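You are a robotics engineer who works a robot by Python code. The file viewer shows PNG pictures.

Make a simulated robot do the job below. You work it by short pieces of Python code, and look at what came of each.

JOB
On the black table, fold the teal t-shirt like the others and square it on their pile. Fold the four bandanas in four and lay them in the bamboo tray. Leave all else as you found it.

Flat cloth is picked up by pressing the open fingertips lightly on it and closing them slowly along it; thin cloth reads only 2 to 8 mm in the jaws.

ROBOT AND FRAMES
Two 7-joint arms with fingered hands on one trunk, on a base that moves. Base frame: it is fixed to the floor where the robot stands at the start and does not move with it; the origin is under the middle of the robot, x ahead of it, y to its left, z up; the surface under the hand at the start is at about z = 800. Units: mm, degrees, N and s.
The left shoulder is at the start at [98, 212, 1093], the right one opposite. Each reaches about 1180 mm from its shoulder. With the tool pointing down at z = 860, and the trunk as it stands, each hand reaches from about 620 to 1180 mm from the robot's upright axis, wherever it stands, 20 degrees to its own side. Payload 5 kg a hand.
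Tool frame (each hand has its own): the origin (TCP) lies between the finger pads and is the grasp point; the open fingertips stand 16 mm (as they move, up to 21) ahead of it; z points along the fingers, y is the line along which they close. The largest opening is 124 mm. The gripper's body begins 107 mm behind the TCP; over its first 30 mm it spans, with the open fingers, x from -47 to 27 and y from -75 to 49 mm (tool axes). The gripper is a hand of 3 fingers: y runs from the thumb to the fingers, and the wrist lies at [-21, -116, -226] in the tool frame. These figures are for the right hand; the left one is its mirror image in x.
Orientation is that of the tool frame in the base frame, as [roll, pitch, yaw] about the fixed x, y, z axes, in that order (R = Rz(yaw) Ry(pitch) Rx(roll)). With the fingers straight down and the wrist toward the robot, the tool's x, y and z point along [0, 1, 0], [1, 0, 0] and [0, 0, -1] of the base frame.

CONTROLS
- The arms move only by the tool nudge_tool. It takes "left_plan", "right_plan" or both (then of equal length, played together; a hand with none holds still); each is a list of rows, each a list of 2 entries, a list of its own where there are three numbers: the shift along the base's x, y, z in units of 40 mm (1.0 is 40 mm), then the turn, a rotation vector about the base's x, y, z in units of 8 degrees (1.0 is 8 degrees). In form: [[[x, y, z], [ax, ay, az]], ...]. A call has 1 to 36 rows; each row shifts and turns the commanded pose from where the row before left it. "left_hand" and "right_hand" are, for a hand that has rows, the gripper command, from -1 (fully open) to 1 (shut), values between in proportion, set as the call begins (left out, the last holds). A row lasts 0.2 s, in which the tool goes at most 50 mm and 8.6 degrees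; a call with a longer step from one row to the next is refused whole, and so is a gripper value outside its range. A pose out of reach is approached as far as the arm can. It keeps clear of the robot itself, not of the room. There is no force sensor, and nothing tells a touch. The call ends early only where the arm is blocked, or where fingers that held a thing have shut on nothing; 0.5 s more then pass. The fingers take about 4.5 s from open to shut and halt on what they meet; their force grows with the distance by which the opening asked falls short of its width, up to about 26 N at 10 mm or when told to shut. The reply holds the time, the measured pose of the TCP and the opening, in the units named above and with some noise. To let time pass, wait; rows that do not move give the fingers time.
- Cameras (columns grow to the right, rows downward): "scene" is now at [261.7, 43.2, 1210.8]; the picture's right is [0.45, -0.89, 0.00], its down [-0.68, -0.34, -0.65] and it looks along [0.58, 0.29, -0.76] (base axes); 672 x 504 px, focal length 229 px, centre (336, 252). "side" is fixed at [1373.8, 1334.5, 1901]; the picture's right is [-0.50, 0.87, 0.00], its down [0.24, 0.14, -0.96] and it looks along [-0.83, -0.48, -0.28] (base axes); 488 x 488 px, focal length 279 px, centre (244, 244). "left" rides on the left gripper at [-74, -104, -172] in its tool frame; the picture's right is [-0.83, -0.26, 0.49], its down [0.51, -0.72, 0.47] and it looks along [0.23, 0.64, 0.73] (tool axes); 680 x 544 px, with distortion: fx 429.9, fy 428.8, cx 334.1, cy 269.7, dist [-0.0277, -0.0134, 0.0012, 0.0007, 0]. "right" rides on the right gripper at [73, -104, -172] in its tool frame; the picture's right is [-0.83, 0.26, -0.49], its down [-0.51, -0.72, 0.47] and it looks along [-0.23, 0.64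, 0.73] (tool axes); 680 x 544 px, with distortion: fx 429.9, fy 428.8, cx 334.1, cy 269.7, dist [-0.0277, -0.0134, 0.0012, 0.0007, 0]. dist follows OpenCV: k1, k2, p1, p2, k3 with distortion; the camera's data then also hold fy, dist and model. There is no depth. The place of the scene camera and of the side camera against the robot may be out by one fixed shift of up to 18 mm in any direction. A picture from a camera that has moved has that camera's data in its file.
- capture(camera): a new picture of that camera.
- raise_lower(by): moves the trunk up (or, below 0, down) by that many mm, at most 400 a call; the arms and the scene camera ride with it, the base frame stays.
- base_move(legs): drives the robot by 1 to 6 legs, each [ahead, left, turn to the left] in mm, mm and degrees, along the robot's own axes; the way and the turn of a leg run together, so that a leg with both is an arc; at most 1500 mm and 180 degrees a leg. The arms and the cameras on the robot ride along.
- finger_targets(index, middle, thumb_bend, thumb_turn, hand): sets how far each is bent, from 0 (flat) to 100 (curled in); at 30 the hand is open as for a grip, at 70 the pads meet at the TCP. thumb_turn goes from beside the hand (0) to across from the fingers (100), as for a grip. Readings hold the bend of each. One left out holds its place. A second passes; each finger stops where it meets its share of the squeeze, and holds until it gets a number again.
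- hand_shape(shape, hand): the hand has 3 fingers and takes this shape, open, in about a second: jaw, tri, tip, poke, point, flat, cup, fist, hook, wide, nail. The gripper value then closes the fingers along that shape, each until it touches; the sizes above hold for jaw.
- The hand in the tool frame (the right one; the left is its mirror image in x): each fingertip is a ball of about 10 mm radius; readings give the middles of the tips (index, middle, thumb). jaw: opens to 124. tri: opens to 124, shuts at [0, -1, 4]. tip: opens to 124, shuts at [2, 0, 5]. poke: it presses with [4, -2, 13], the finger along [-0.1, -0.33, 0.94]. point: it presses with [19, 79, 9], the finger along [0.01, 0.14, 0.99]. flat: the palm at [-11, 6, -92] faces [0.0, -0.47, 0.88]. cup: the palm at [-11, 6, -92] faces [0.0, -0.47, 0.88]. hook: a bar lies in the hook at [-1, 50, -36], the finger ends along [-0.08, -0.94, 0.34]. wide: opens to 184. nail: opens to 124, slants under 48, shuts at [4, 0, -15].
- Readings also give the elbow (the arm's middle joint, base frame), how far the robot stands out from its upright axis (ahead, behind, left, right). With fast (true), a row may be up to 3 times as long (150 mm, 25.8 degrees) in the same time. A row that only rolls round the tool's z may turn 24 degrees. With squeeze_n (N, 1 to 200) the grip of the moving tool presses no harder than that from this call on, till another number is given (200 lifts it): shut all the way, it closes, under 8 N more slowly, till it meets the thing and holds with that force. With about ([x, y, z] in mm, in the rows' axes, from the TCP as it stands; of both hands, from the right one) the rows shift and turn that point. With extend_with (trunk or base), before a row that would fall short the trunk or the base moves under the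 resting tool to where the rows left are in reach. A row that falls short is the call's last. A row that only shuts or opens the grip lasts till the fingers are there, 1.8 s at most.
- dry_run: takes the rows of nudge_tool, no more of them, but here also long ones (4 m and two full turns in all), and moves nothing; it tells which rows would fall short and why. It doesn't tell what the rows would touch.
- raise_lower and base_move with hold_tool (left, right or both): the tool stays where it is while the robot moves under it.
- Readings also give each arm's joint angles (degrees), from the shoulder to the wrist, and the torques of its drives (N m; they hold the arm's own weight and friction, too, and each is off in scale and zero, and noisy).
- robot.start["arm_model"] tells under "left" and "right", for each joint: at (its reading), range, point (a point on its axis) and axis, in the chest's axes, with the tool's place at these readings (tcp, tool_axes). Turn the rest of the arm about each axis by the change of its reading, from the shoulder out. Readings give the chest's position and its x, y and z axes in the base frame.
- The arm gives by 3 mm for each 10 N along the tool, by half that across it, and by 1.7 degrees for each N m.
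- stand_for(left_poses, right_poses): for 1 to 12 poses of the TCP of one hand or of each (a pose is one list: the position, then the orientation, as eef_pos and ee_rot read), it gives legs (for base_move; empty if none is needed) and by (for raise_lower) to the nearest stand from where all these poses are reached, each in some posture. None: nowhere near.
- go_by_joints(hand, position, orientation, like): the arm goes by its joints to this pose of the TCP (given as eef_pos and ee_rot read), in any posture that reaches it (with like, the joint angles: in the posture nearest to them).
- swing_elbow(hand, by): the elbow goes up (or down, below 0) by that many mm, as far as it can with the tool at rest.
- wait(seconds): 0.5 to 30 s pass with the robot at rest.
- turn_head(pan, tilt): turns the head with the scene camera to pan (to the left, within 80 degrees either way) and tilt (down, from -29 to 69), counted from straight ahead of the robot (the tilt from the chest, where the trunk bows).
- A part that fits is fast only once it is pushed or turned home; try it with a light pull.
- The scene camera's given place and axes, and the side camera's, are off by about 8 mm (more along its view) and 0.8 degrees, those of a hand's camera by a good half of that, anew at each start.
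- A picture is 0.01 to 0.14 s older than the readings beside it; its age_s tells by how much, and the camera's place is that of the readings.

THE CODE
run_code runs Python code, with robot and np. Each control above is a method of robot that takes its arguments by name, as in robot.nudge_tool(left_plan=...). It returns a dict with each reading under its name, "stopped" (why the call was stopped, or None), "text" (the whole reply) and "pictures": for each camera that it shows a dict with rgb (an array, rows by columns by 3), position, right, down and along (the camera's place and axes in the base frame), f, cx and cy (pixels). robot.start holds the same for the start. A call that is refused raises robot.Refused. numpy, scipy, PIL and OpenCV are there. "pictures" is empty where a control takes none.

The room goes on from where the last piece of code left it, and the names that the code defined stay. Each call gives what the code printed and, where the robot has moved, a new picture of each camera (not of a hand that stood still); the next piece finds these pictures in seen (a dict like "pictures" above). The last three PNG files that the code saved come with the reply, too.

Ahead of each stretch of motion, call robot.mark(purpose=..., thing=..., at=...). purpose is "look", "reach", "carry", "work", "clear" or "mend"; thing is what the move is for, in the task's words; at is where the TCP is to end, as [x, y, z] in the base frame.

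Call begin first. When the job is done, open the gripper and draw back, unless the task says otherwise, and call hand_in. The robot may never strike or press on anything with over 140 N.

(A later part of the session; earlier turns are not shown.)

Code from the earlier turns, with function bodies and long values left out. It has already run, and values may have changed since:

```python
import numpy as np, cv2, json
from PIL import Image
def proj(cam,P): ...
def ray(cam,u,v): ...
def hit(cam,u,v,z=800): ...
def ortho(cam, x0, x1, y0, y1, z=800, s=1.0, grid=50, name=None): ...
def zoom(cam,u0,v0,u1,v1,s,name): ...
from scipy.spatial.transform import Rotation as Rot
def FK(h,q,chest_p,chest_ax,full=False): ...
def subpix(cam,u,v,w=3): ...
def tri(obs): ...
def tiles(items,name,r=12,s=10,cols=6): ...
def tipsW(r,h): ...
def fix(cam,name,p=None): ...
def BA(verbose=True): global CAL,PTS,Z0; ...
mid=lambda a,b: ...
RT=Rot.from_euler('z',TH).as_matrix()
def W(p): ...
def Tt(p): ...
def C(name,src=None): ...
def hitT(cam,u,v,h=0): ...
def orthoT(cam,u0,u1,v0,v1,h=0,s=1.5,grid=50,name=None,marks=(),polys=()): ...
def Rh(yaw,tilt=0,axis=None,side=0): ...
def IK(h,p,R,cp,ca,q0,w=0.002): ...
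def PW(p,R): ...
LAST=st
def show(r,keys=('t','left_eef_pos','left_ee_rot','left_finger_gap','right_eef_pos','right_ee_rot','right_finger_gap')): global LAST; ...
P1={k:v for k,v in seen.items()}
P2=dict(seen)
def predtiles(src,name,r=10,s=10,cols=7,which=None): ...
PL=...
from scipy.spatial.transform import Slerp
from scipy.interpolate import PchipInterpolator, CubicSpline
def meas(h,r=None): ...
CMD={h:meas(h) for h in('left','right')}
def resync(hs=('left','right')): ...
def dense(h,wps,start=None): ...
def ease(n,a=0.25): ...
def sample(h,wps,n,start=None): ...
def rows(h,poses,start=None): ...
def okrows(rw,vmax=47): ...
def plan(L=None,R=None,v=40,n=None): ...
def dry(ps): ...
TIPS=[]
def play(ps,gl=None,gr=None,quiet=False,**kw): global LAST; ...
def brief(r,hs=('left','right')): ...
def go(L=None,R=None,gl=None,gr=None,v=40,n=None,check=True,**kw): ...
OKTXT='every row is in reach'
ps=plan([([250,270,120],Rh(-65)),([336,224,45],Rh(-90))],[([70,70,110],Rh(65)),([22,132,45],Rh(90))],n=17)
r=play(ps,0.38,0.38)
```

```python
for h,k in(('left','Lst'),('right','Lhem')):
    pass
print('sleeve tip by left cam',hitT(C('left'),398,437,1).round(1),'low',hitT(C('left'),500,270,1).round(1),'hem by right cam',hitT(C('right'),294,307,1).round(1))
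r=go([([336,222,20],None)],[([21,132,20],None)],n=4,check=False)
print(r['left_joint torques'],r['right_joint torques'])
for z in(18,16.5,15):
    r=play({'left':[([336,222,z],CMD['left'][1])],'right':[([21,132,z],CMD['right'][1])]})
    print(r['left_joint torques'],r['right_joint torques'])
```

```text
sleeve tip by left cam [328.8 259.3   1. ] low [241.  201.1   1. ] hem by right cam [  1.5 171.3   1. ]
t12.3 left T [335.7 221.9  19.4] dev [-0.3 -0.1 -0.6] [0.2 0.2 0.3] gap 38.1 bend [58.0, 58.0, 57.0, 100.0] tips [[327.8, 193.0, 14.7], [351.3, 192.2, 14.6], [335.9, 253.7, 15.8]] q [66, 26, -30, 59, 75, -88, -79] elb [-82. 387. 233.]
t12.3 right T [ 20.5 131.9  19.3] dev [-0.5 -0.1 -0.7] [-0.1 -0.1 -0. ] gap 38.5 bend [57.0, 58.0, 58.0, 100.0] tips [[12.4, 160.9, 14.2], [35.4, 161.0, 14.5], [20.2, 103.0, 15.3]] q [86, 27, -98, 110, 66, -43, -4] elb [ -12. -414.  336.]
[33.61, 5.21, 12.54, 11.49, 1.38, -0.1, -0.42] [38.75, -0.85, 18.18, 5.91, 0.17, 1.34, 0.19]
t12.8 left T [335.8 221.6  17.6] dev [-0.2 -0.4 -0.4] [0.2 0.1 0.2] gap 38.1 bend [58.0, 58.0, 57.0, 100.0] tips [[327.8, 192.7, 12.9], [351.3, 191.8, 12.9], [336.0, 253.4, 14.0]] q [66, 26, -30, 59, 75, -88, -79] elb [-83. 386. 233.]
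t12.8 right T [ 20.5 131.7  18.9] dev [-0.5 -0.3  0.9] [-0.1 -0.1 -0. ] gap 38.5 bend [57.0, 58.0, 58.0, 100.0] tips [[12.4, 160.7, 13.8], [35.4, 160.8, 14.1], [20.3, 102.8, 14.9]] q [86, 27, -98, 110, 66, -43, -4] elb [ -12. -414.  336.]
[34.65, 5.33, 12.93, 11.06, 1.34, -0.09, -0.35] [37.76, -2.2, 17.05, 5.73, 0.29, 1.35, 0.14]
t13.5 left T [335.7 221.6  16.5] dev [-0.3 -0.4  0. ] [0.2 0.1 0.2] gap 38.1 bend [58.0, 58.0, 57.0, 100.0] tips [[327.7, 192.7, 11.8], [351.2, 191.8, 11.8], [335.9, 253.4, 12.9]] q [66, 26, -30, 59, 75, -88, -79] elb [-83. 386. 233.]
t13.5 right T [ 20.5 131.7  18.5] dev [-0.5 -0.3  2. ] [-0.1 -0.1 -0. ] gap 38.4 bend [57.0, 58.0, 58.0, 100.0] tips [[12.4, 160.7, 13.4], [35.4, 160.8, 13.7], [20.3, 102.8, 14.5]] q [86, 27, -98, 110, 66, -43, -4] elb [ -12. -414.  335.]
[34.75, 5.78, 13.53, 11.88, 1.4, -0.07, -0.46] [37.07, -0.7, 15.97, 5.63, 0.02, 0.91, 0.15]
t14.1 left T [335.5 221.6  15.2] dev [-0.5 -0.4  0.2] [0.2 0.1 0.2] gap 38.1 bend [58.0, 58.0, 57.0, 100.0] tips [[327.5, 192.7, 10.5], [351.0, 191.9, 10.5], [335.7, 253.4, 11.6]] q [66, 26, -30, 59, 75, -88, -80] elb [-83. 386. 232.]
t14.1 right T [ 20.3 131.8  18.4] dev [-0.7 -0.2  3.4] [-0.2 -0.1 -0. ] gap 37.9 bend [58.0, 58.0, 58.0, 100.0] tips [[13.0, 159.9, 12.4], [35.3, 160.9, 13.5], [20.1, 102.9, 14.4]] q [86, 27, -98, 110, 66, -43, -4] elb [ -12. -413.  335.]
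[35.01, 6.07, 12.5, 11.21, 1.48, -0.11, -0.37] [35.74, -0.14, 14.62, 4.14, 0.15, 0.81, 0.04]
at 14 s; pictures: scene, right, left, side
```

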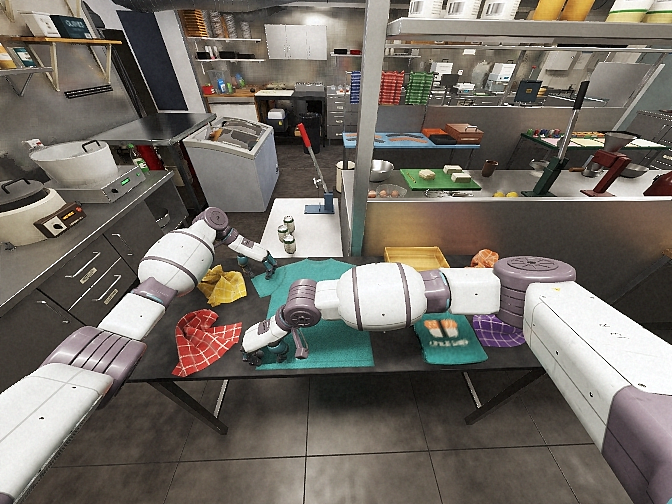

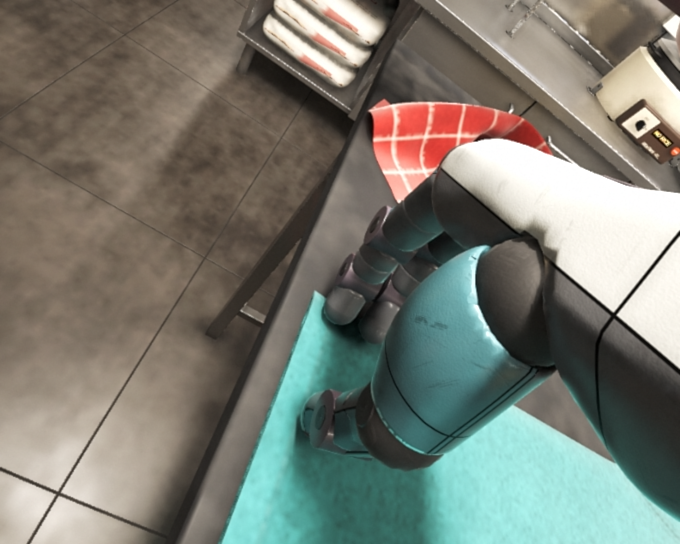

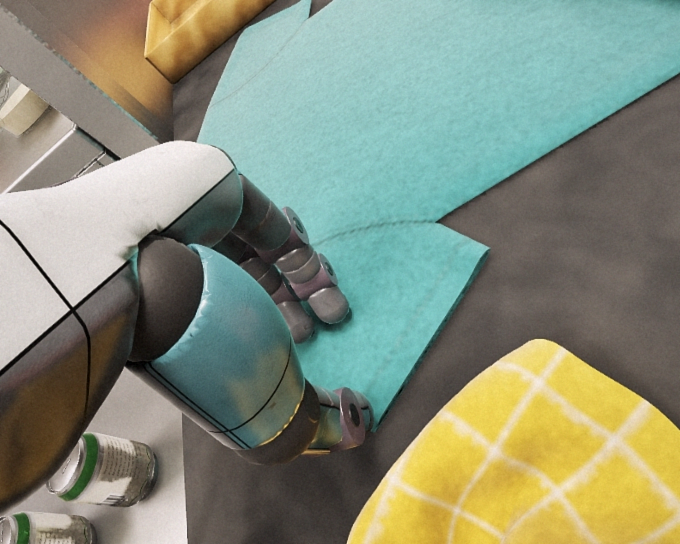

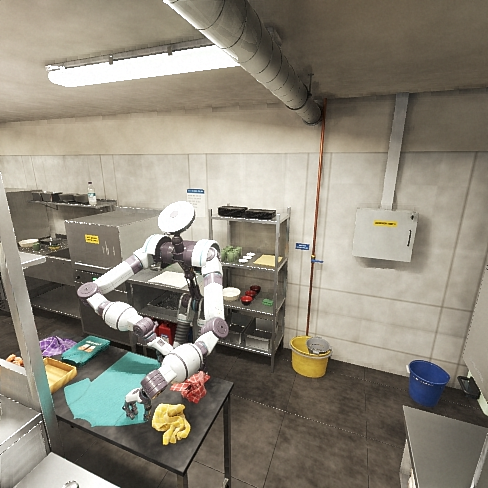

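```python
r=play({'left':[([329,220,15],Rh(-90,1)),([328,220,13],Rh(-90,1))]})
print(r['left_joint torques'])
for z in(11.5,10):
    if meas('left')[0][2]-CMD['left'][0][2]>2.0: break
    r=play({'left':[([328,220,z],Rh(-90,1))]});print(r['left_joint torques'])
```

```text
t15.0 left T [327.6 219.7  12.7] dev [-0.4 -0.3 -0.3] [0.2 0.2 0.3] gap 38.1 bend [58.0, 58.0, 57.0, 100.0] tips [[319.6, 190.7, 8.5], [343.1, 189.9, 8.5], [327.8, 251.4, 8.6]] q [64, 26, -30, 61, 76, -88, -79] elb [-90. 390. 226.]
[34.88, 4.67, 12.39, 11.6, 1.41, -0.09, -0.31]
t15.7 left T [327.2 219.7  12. ] dev [-0.8 -0.3  0.5] [0.2 0.1 0.3] gap 38.1 bend [58.0, 58.0, 57.0, 100.0] tips [[319.2, 190.7, 7.8], [342.8, 189.9, 7.8], [327.4, 251.5, 7.9]] q [64, 26, -30, 61, 76, -88, -79] elb [-91. 390. 226.]
[33.71, 5.4, 12.55, 11.69, 1.45, -0.25, -0.36]
t16.4 left T [327.5 219.5  11. ] dev [-0.5 -0.5  1. ] [0.3 0.1 0.3] gap 37.9 bend [58.0, 58.0, 58.0, 100.0] tips [[319.5, 190.5, 6.8], [343.0, 189.7, 6.7], [326.6, 249.5, 6.0]] q [64, 26, -30, 60, 76, -88, -79] elb [-90. 390. 226.]
[31.61, 4.82, 11.55, 10.58, 1.26, -0.22, -0.44]
at 16 s; pictures: scene, right, left, side
```

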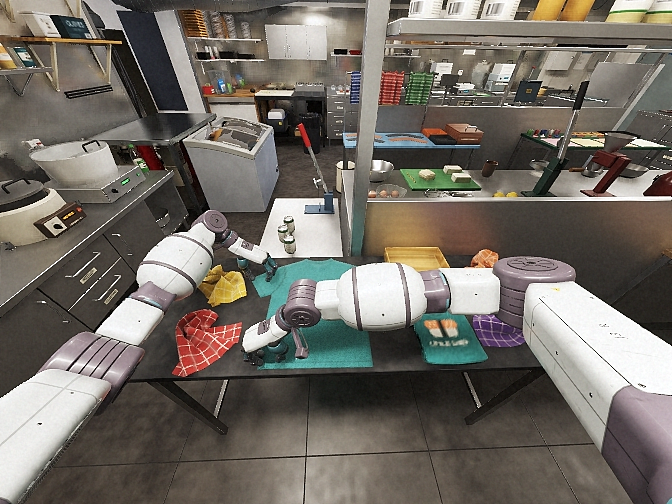

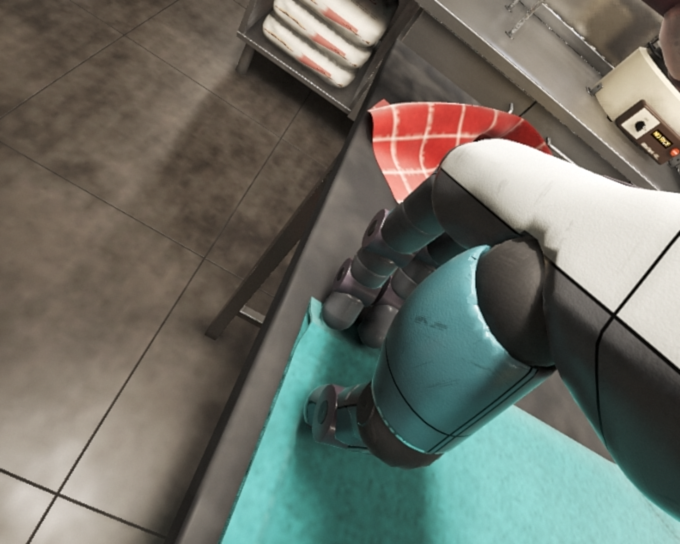

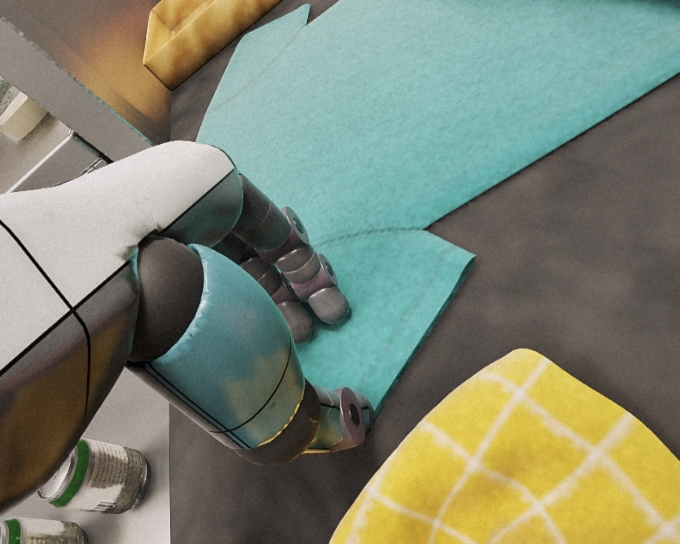

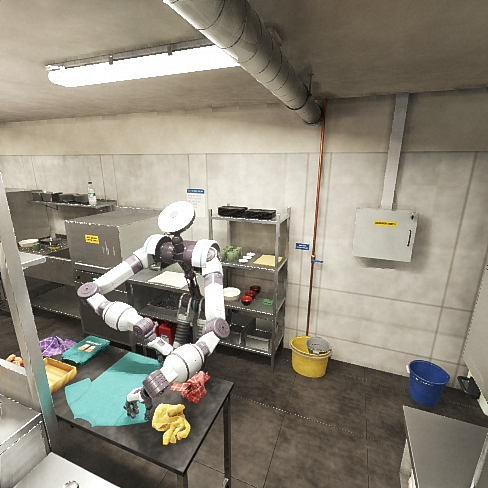

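```python
brief(LAST)
def lin(h,p1,n,R1=None,hold=0):
    p0,R0=CMD[h];R1=R0 if R1 is None else R1
    g=Slerp([0,1],Rot.from_matrix([R0,R1]))
    return [(p0+(np.array(p1,float)-p0)*(i+1)/n,g((i+1)/n).as_matrix()) for i in range(n)]+[(np.array(p1,float),R1)]*hold
robot.mark(purpose='reach',thing='teal t-shirt, left sleeve and left hem corner',at=list(W([328,206,10])))
r=play({'left':lin('left',[328,206,9],7,hold=3),'right':lin('right',[21,120,15.5],7,hold=3)},1,1)
```

```text
t16.4 left T [327.5 219.5  11. ] dev [-0.5 -0.5  1. ] [0.3 0.1 0.3] gap 37.9 bend [58.0, 58.0, 58.0, 100.0] tips [[319.5, 190.5, 6.8], [343.0, 189.7, 6.7], [326.6, 249.5, 6.0]] q [64, 26, -30, 60, 76, -88, -79] elb [-90. 390. 226.]
t16.4 right T [ 20.8 132.3  17.9] dev [-0.2  0.3  2.9] [-0.1 -0.2 -0. ] gap 34.3 bend [61.0, 60.0, 58.0, 100.0] tips [[11.8, 157.0, 13.0], [35.7, 158.3, 13.9], [20.7, 105.5, 15.7]] q [86, 27, -98, 110, 66, -43, -4] elb [ -12. -413.  335.]
t18.8 left T [327.4 206.1  11.4] dev [-0.6  0.1  2.4] [0.3 0.1 0.3] gap 0.0 bend [68.0, 72.0, 70.0, 100.0] tips [[319.5, 200.9, 7.0], [342.4, 203.4, 8.2], [328.8, 217.9, 7.0]] q [64, 26, -30, 61, 75, -88, -78] elb [-89. 385. 223.]
t18.8 right T [ 20.9 120.5  17.7] dev [-0.1  0.5  2.2] [ 0.1 -0.1 -0. ] gap 3.5 bend [71.0, 71.0, 71.0, 100.0] tips [[12.5, 128.4, 12.8], [35.4, 127.7, 16.0], [22.7, 118.7, 17.5]] q [86, 28, -98, 110, 67, -43, -5] elb [ -17. -425.  336.]
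at 19 s; pictures: scene, right, left, side
```

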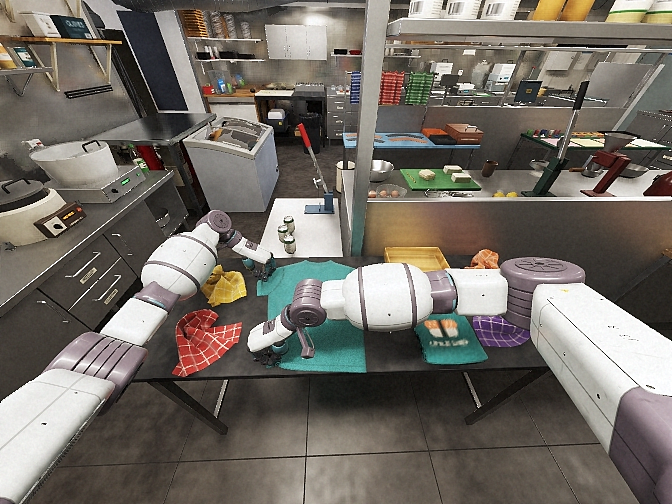

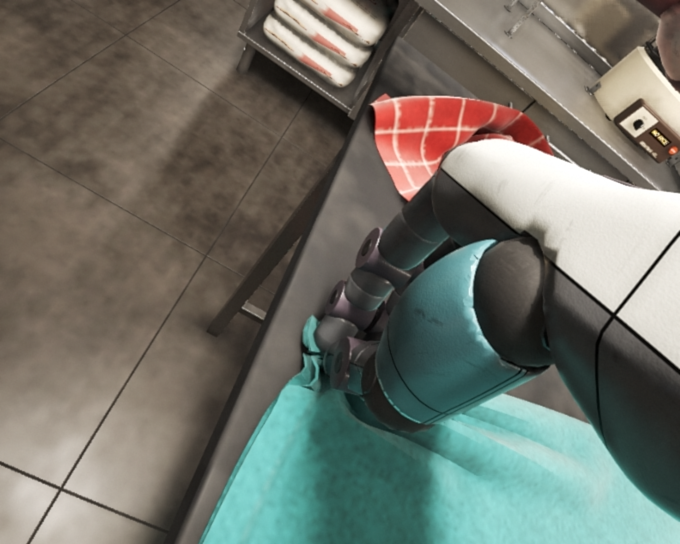

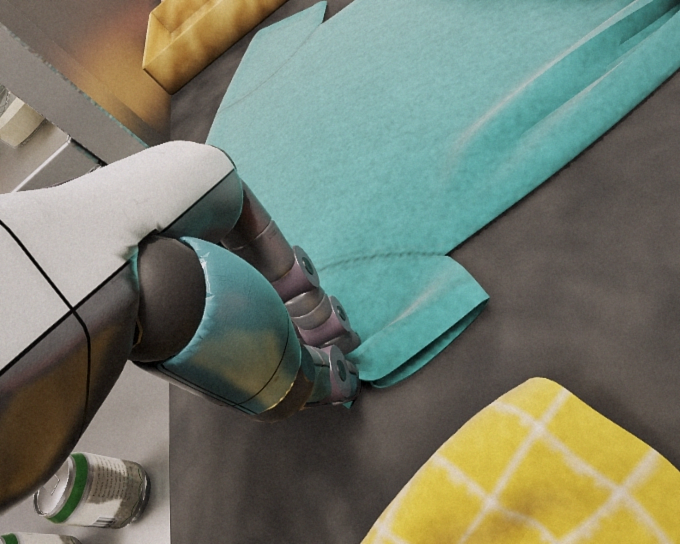

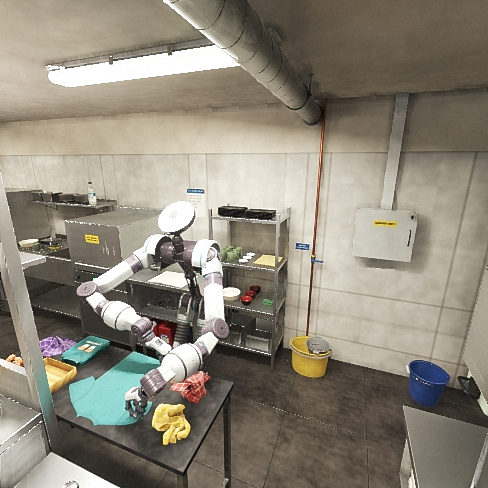

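```python
SH=[[0,167],[262,168],[247,203],[338,261],[453,52],[453,-52],[338,-262],[247,-205],[262,-168],[0,-167]]
def crop(cam,u,v,r,s):
    pad=cv2.copyMakeBorder(cam['rgb'],300,300,300,300,cv2.BORDER_CONSTANT);u=int(u)+300;v=int(v)+300
    return cv2.resize(pad[v-r:v+r,u-r:u+r],None,fx=s,fy=s,interpolation=cv2.INTER_CUBIC)
def pinchview(name='z1.png',r=90,s=3.5,src=None):
    src=seen if src is None else src
    Image.fromarray(np.hstack([crop(src['left'],365,370,r,s),crop(src['right'],315,370,r,s)])).save(name)
pinchview()
Image.fromarray(np.hstack([orthoT(C(c),-40,480,-300,300,s=1.2,polys=[SH]) for c in('scene','side')])).save('o1.png')
```

```text
at 19 s; pictures: z1.png, o1.png
```

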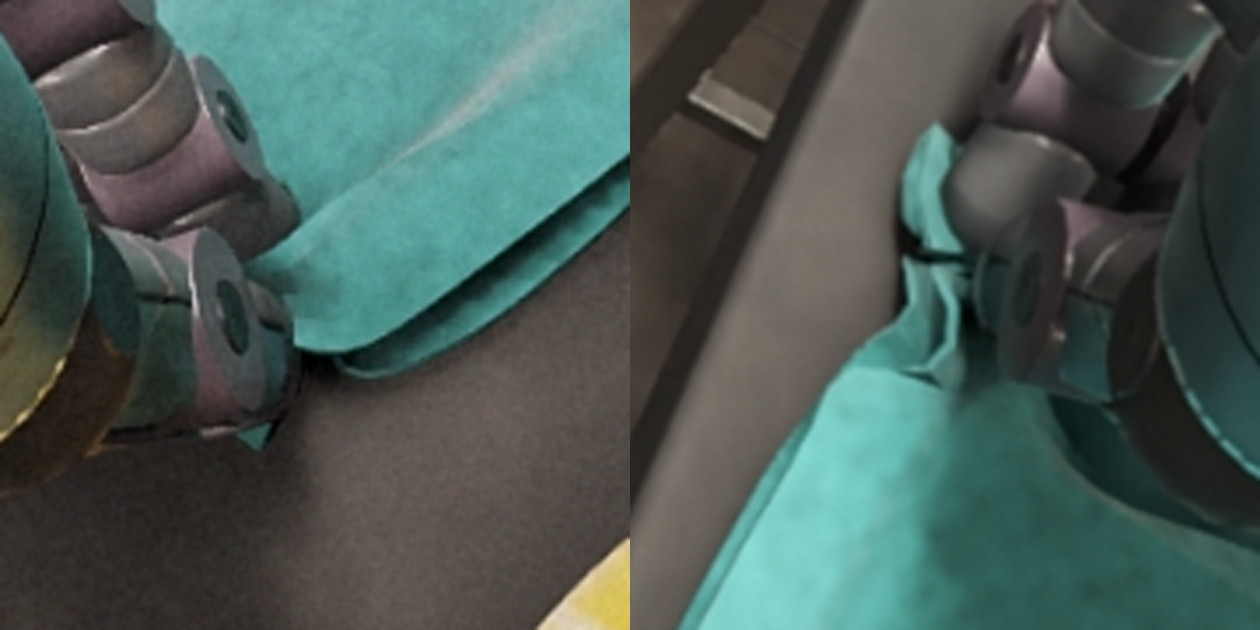

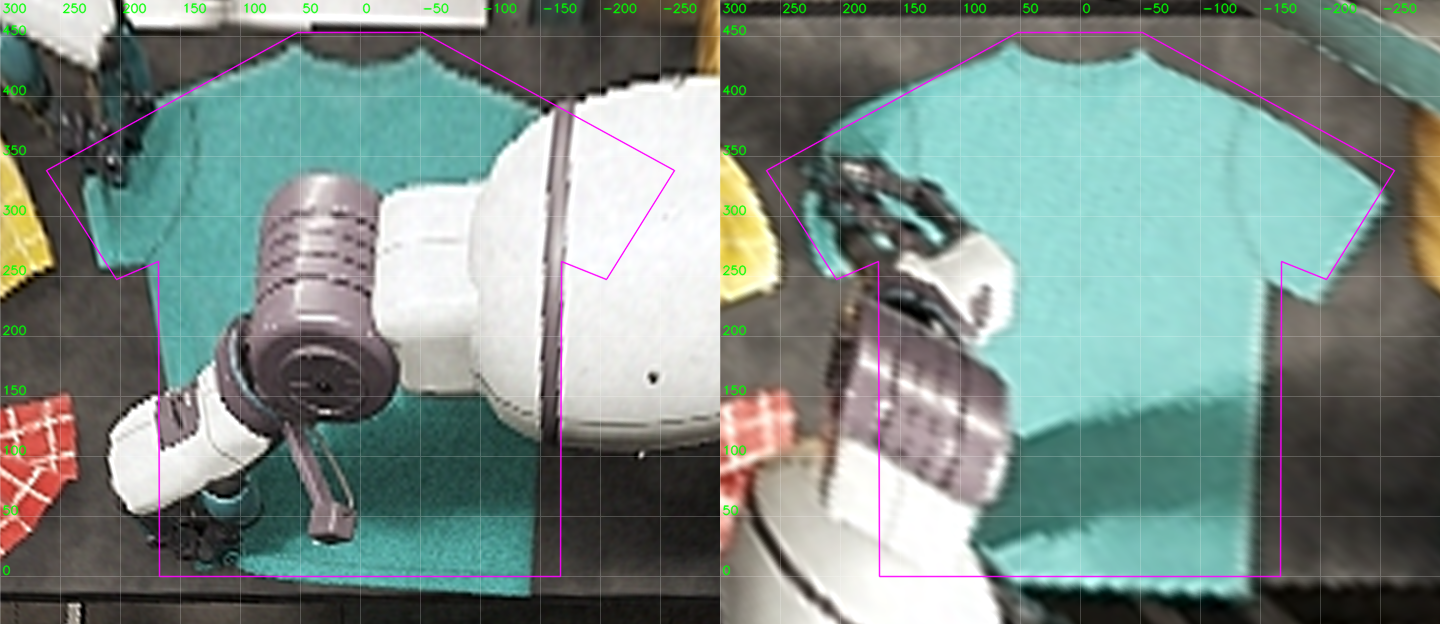

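```python
robot.mark(purpose='work',thing='teal t-shirt, fold the left side in',at=list(W([318,0,30])))
ps=plan([([327,180,70],Rh(-90,3)),([323,108,108],Rh(-92,-5)),([320,45,78],Rh(-94,-17)),([318,6,36],Rh(-95,-25))],
        [([21,120,36],Rh(90,4)),([21,110,46],Rh(90,18)),([20,97,42],Rh(90,30)),([19,88,32],Rh(90,38))],n=20)
print(dry(ps))
r=play({h:p[:11] for h,p in ps.items()})
A=dict(r['pictures']);print(A.keys())
REST={h:p[11:] for h,p in ps.items()}
```

```text
every row is in reach
left fingertips at the last pose, as now bent (base frame): [[750.0, 224.0, 830.0], [771.0, 227.0, 832.0], [757.0, 240.0, 838.0]]
right fingertips at the last pose, as now bent (base frame): [[439.0, 271.0, 835.0], [462.0, 271.0, 835.0], [449.0, 262.0, 832.0]]
t21.6 left T [322.7 102.  107.8] dev [-0.   0.1  0.3] [-0.1 -0.1  0.2] gap 0.0 bend [68.0, 72.0, 70.0, 100.0] tips [[314.6, 97.7, 102.8], [337.6, 99.1, 104.4], [324.6, 114.2, 104.8]] q [69, 21, -35, 72, 70, -93, -63] elb [-55. 349. 244.]
t21.6 right T [ 20.9 107.6  45.9] dev [0.  0.8 0.3] [-0.2 -0.1  0.2] gap 0.0 bend [70.0, 72.0, 73.0, 100.0] tips [[12.8, 117.4, 44.1], [36.0, 112.4, 45.4], [21.3, 106.5, 45.2]] q [82, 38, -96, 113, 85, -22, -29] elb [ -66. -497.  326.]
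dict_keys([])
at 22 s; pictures: scene, right, left, side
```

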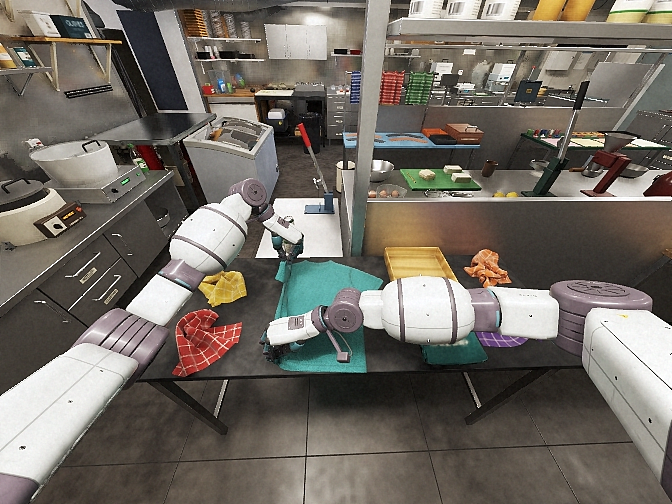

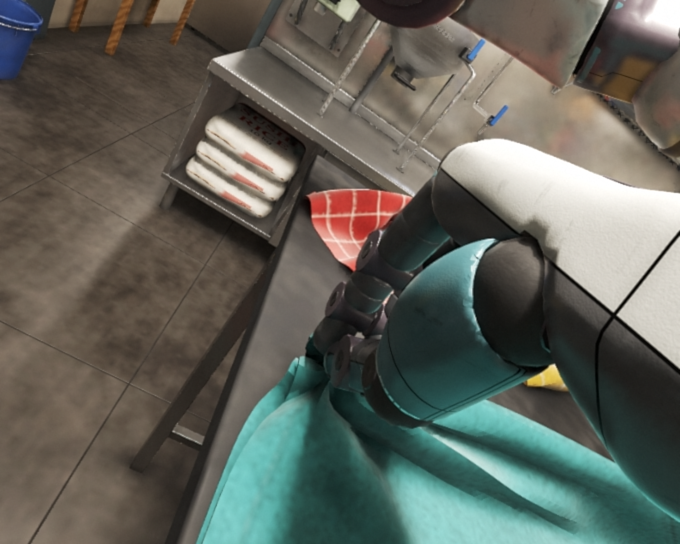

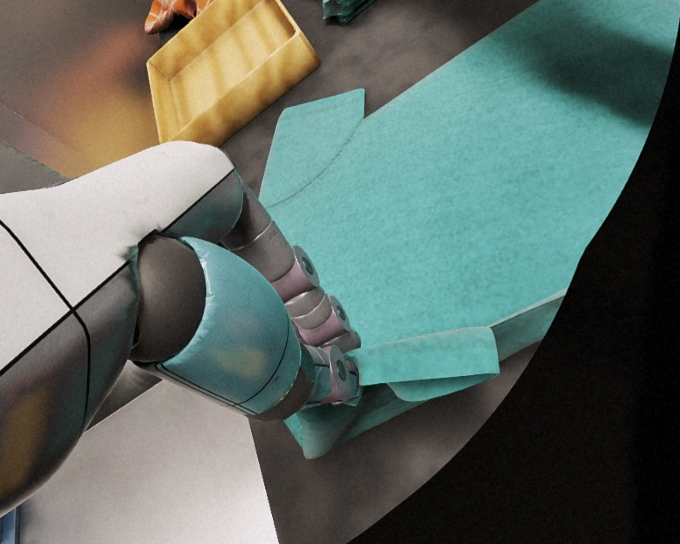

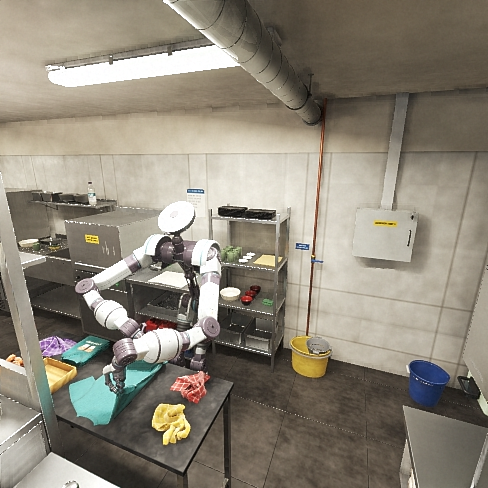

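```python
Image.fromarray(np.hstack([orthoT(C(c),-40,480,-300,300,s=1.2,polys=[SH]) for c in('scene','side')])).save('o1.png')
zoom(seen['scene'],220,220,420,400,6,'z1.png')
```

```text
at 22 s; pictures: o1.png, z1.png
```

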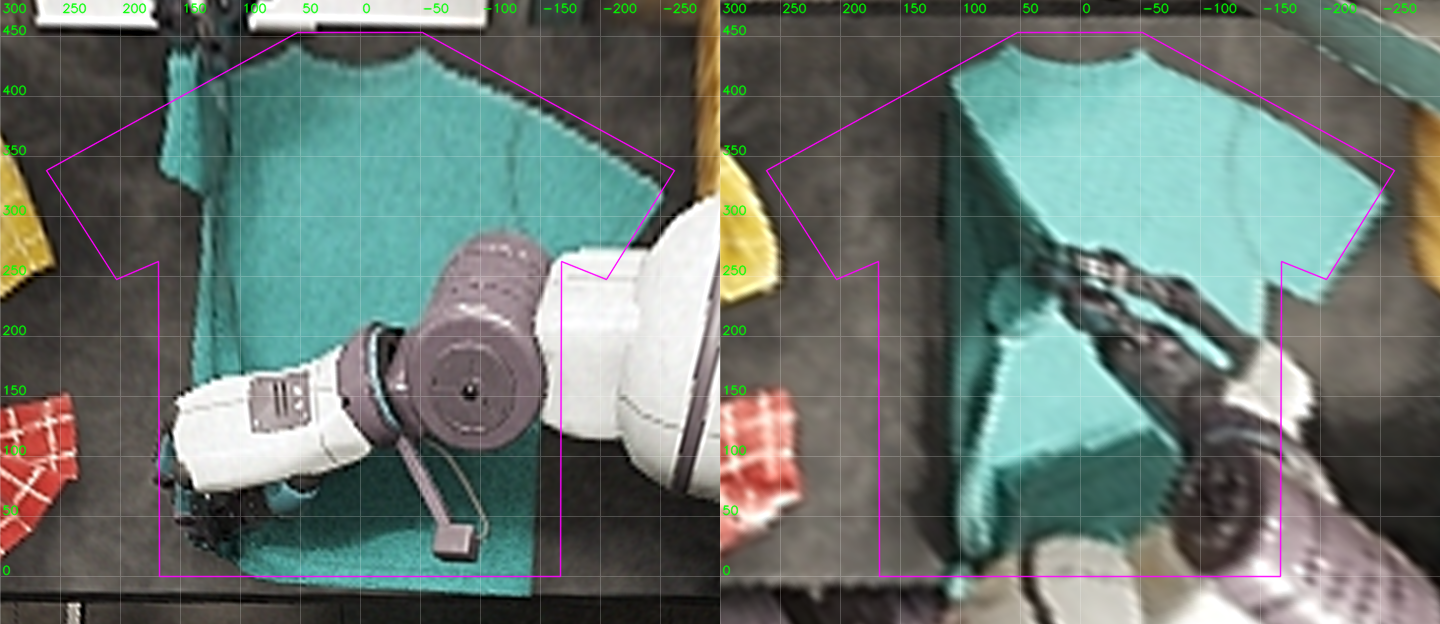

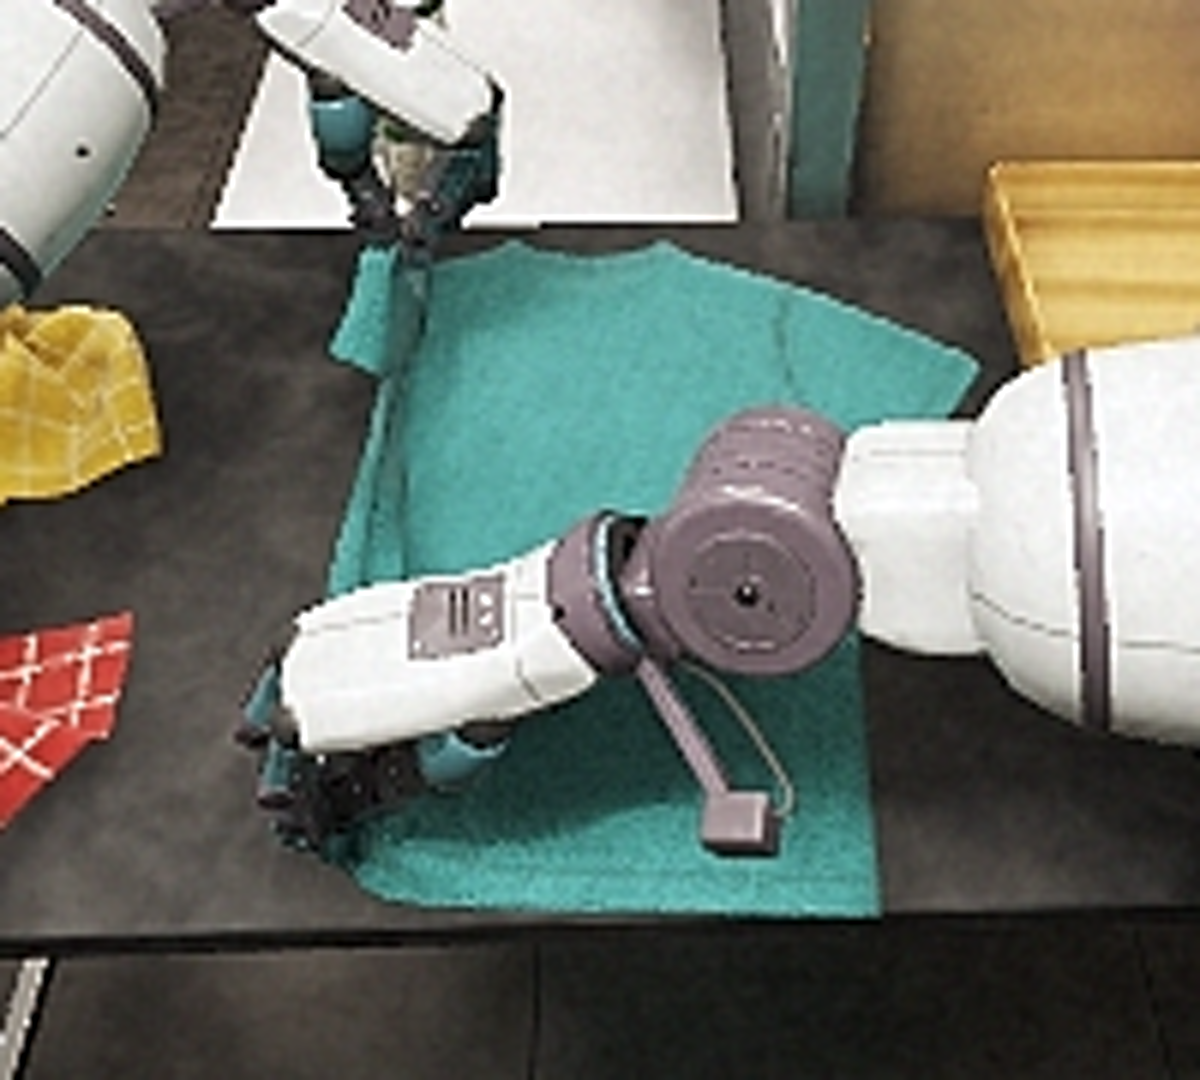

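```python
r=play(REST)
```

```text
t24.4 left T [318.3   5.7  35.8] dev [ 0.3 -0.3 -0.2] [-0.1 -0.2  0.1] gap 0.0 bend [68.0, 72.0, 70.0, 100.0] tips [[310.2, 3.6, 29.5], [333.1, 3.3, 31.8], [320.8, 18.1, 36.9]] q [72, 11, -49, 66, 54, -92, -57] elb [-26. 261. 247.]
t24.4 right T [19.2 87.8 31.4] dev [ 0.2 -0.2 -0.6] [-0.2 -0.1 -0. ] gap 0.0 bend [70.0, 72.0, 73.0, 100.0] tips [[11.1, 97.7, 32.5], [34.3, 92.5, 32.3], [19.6, 87.0, 30.4]] q [59, 42, -75, 108, 120, -26, -77] elb [-169. -523.  224.]
at 25 s; pictures: scene, right, left, side
```

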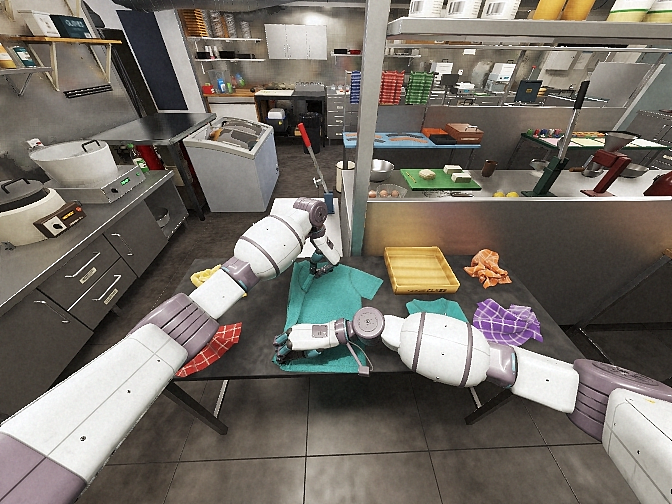

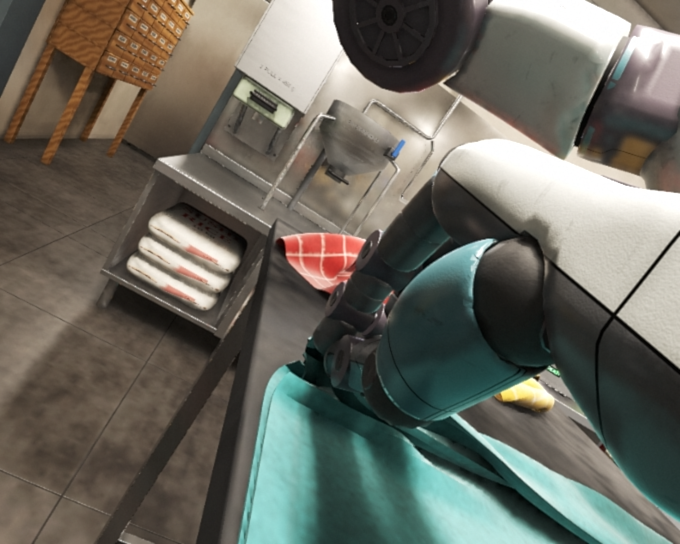

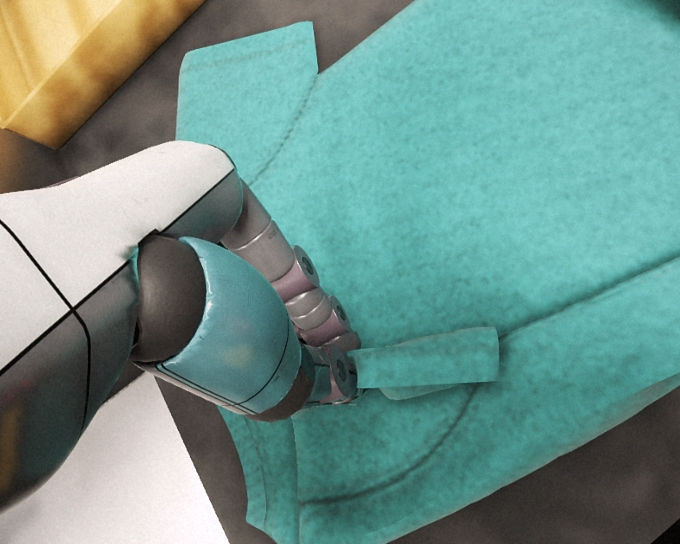

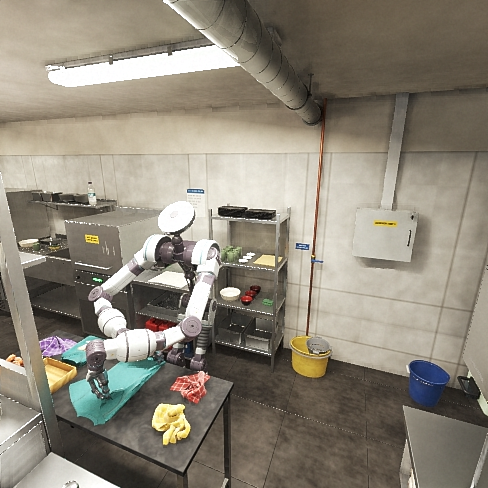

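```python
def both(u0=-40,u1=480,v0=-300,v1=300,h=0,s=1.2,cams=('scene','side'),name='o1.png',**kw):
    Image.fromarray(np.hstack([orthoT(C(c),u0,u1,v0,v1,h=h,s=s,**kw) for c in cams])).save(name)
both(polys=[[[-12,114],[440,90],[431,-86],[-17,-62]]])
zoom(seen['scene'],220,220,420,400,6,'z1.png')
```

```text
at 25 s; pictures: o1.png, z1.png
```

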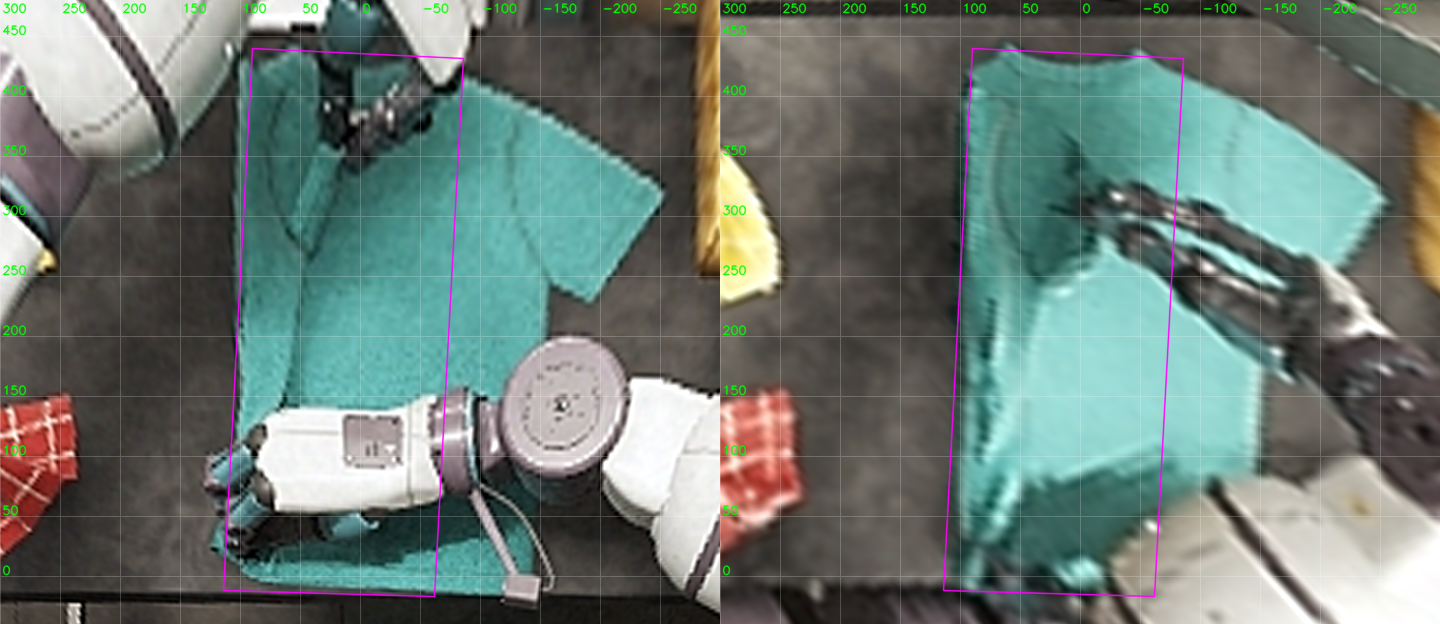

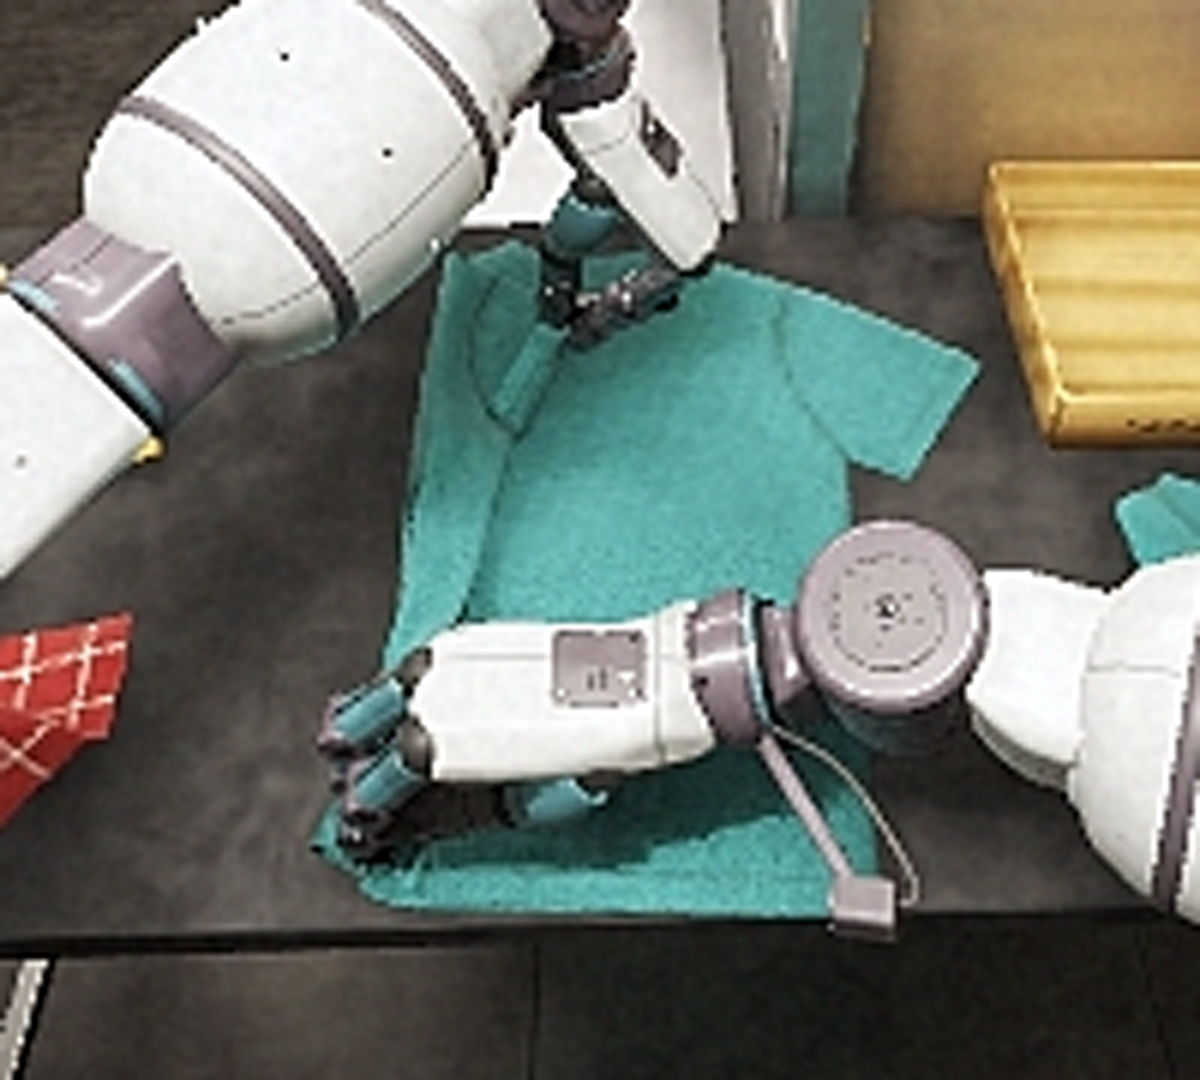

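```python
r=play({'left':lin('left',[317,-8,32],4,hold=2),'right':lin('right',[19,84,36],6)},None,0.45)
```

```text
t26.0 left T [317.1  -8.4  31.9] dev [ 0.1 -0.4 -0.1] [-0.2 -0.2  0.1] gap 0.0 bend [68.0, 72.0, 70.0, 100.0] tips [[309.0, -10.5, 25.6], [332.0, -10.8, 27.9], [319.7, 4.0, 33.0]] q [73, 10, -50, 65, 53, -92, -56] elb [-25. 250. 246.]
t26.0 right T [18.8 83.6 36.7] dev [-0.2 -0.4  0.7] [-0.2 -0.2  0.1] gap 34.0 bend [59.0, 59.0, 58.0, 100.0] tips [[9.4, 108.0, 49.4], [33.4, 108.2, 49.1], [18.2, 62.6, 16.8]] q [59, 42, -75, 109, 120, -26, -76] elb [-171. -527.  228.]
at 26 s; pictures: scene, right, left, side
```

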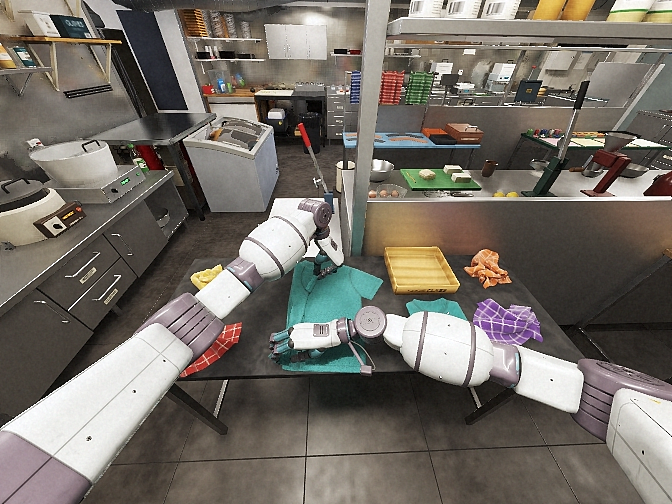

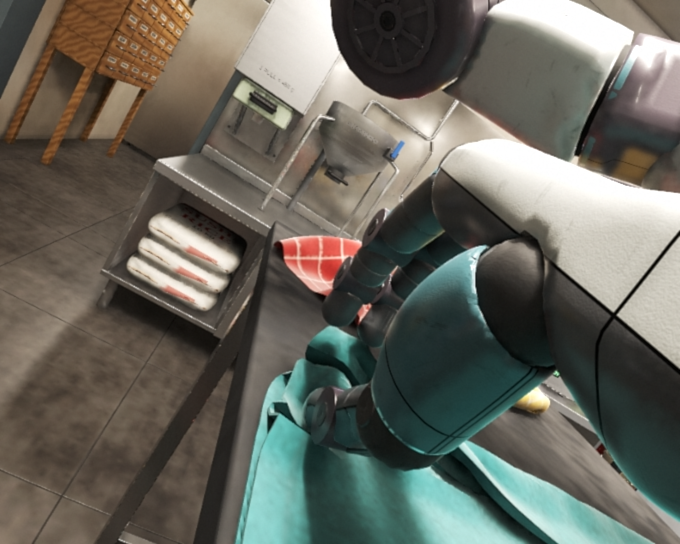

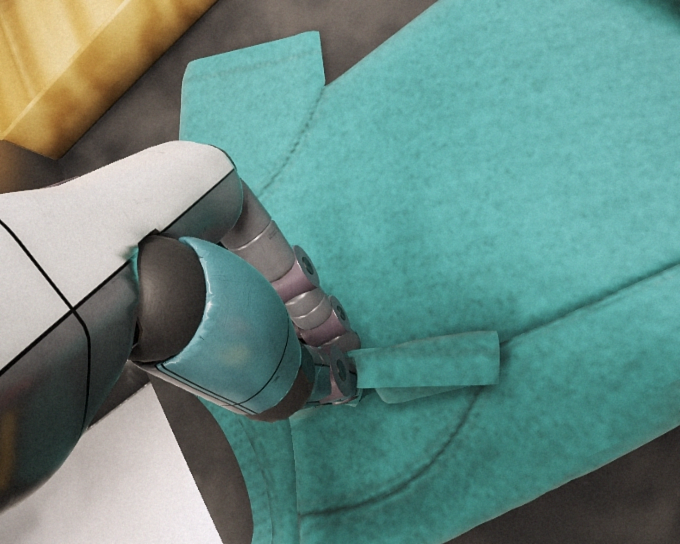

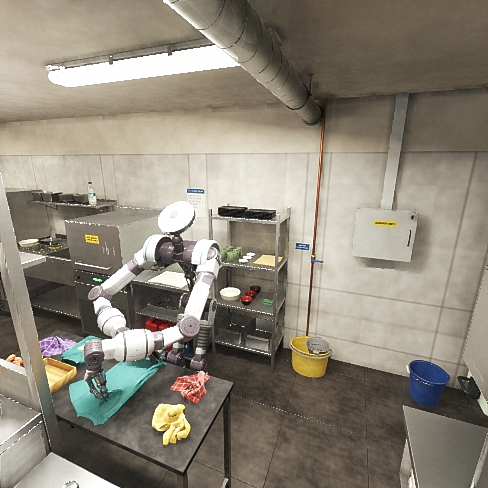

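```python
both(polys=[[[-12,114],[440,90],[431,-86],[-17,-62]]])
zoom(seen['scene'],220,220,420,400,6,'z1.png')
```

```text
at 26 s; pictures: o1.png, z1.png
```

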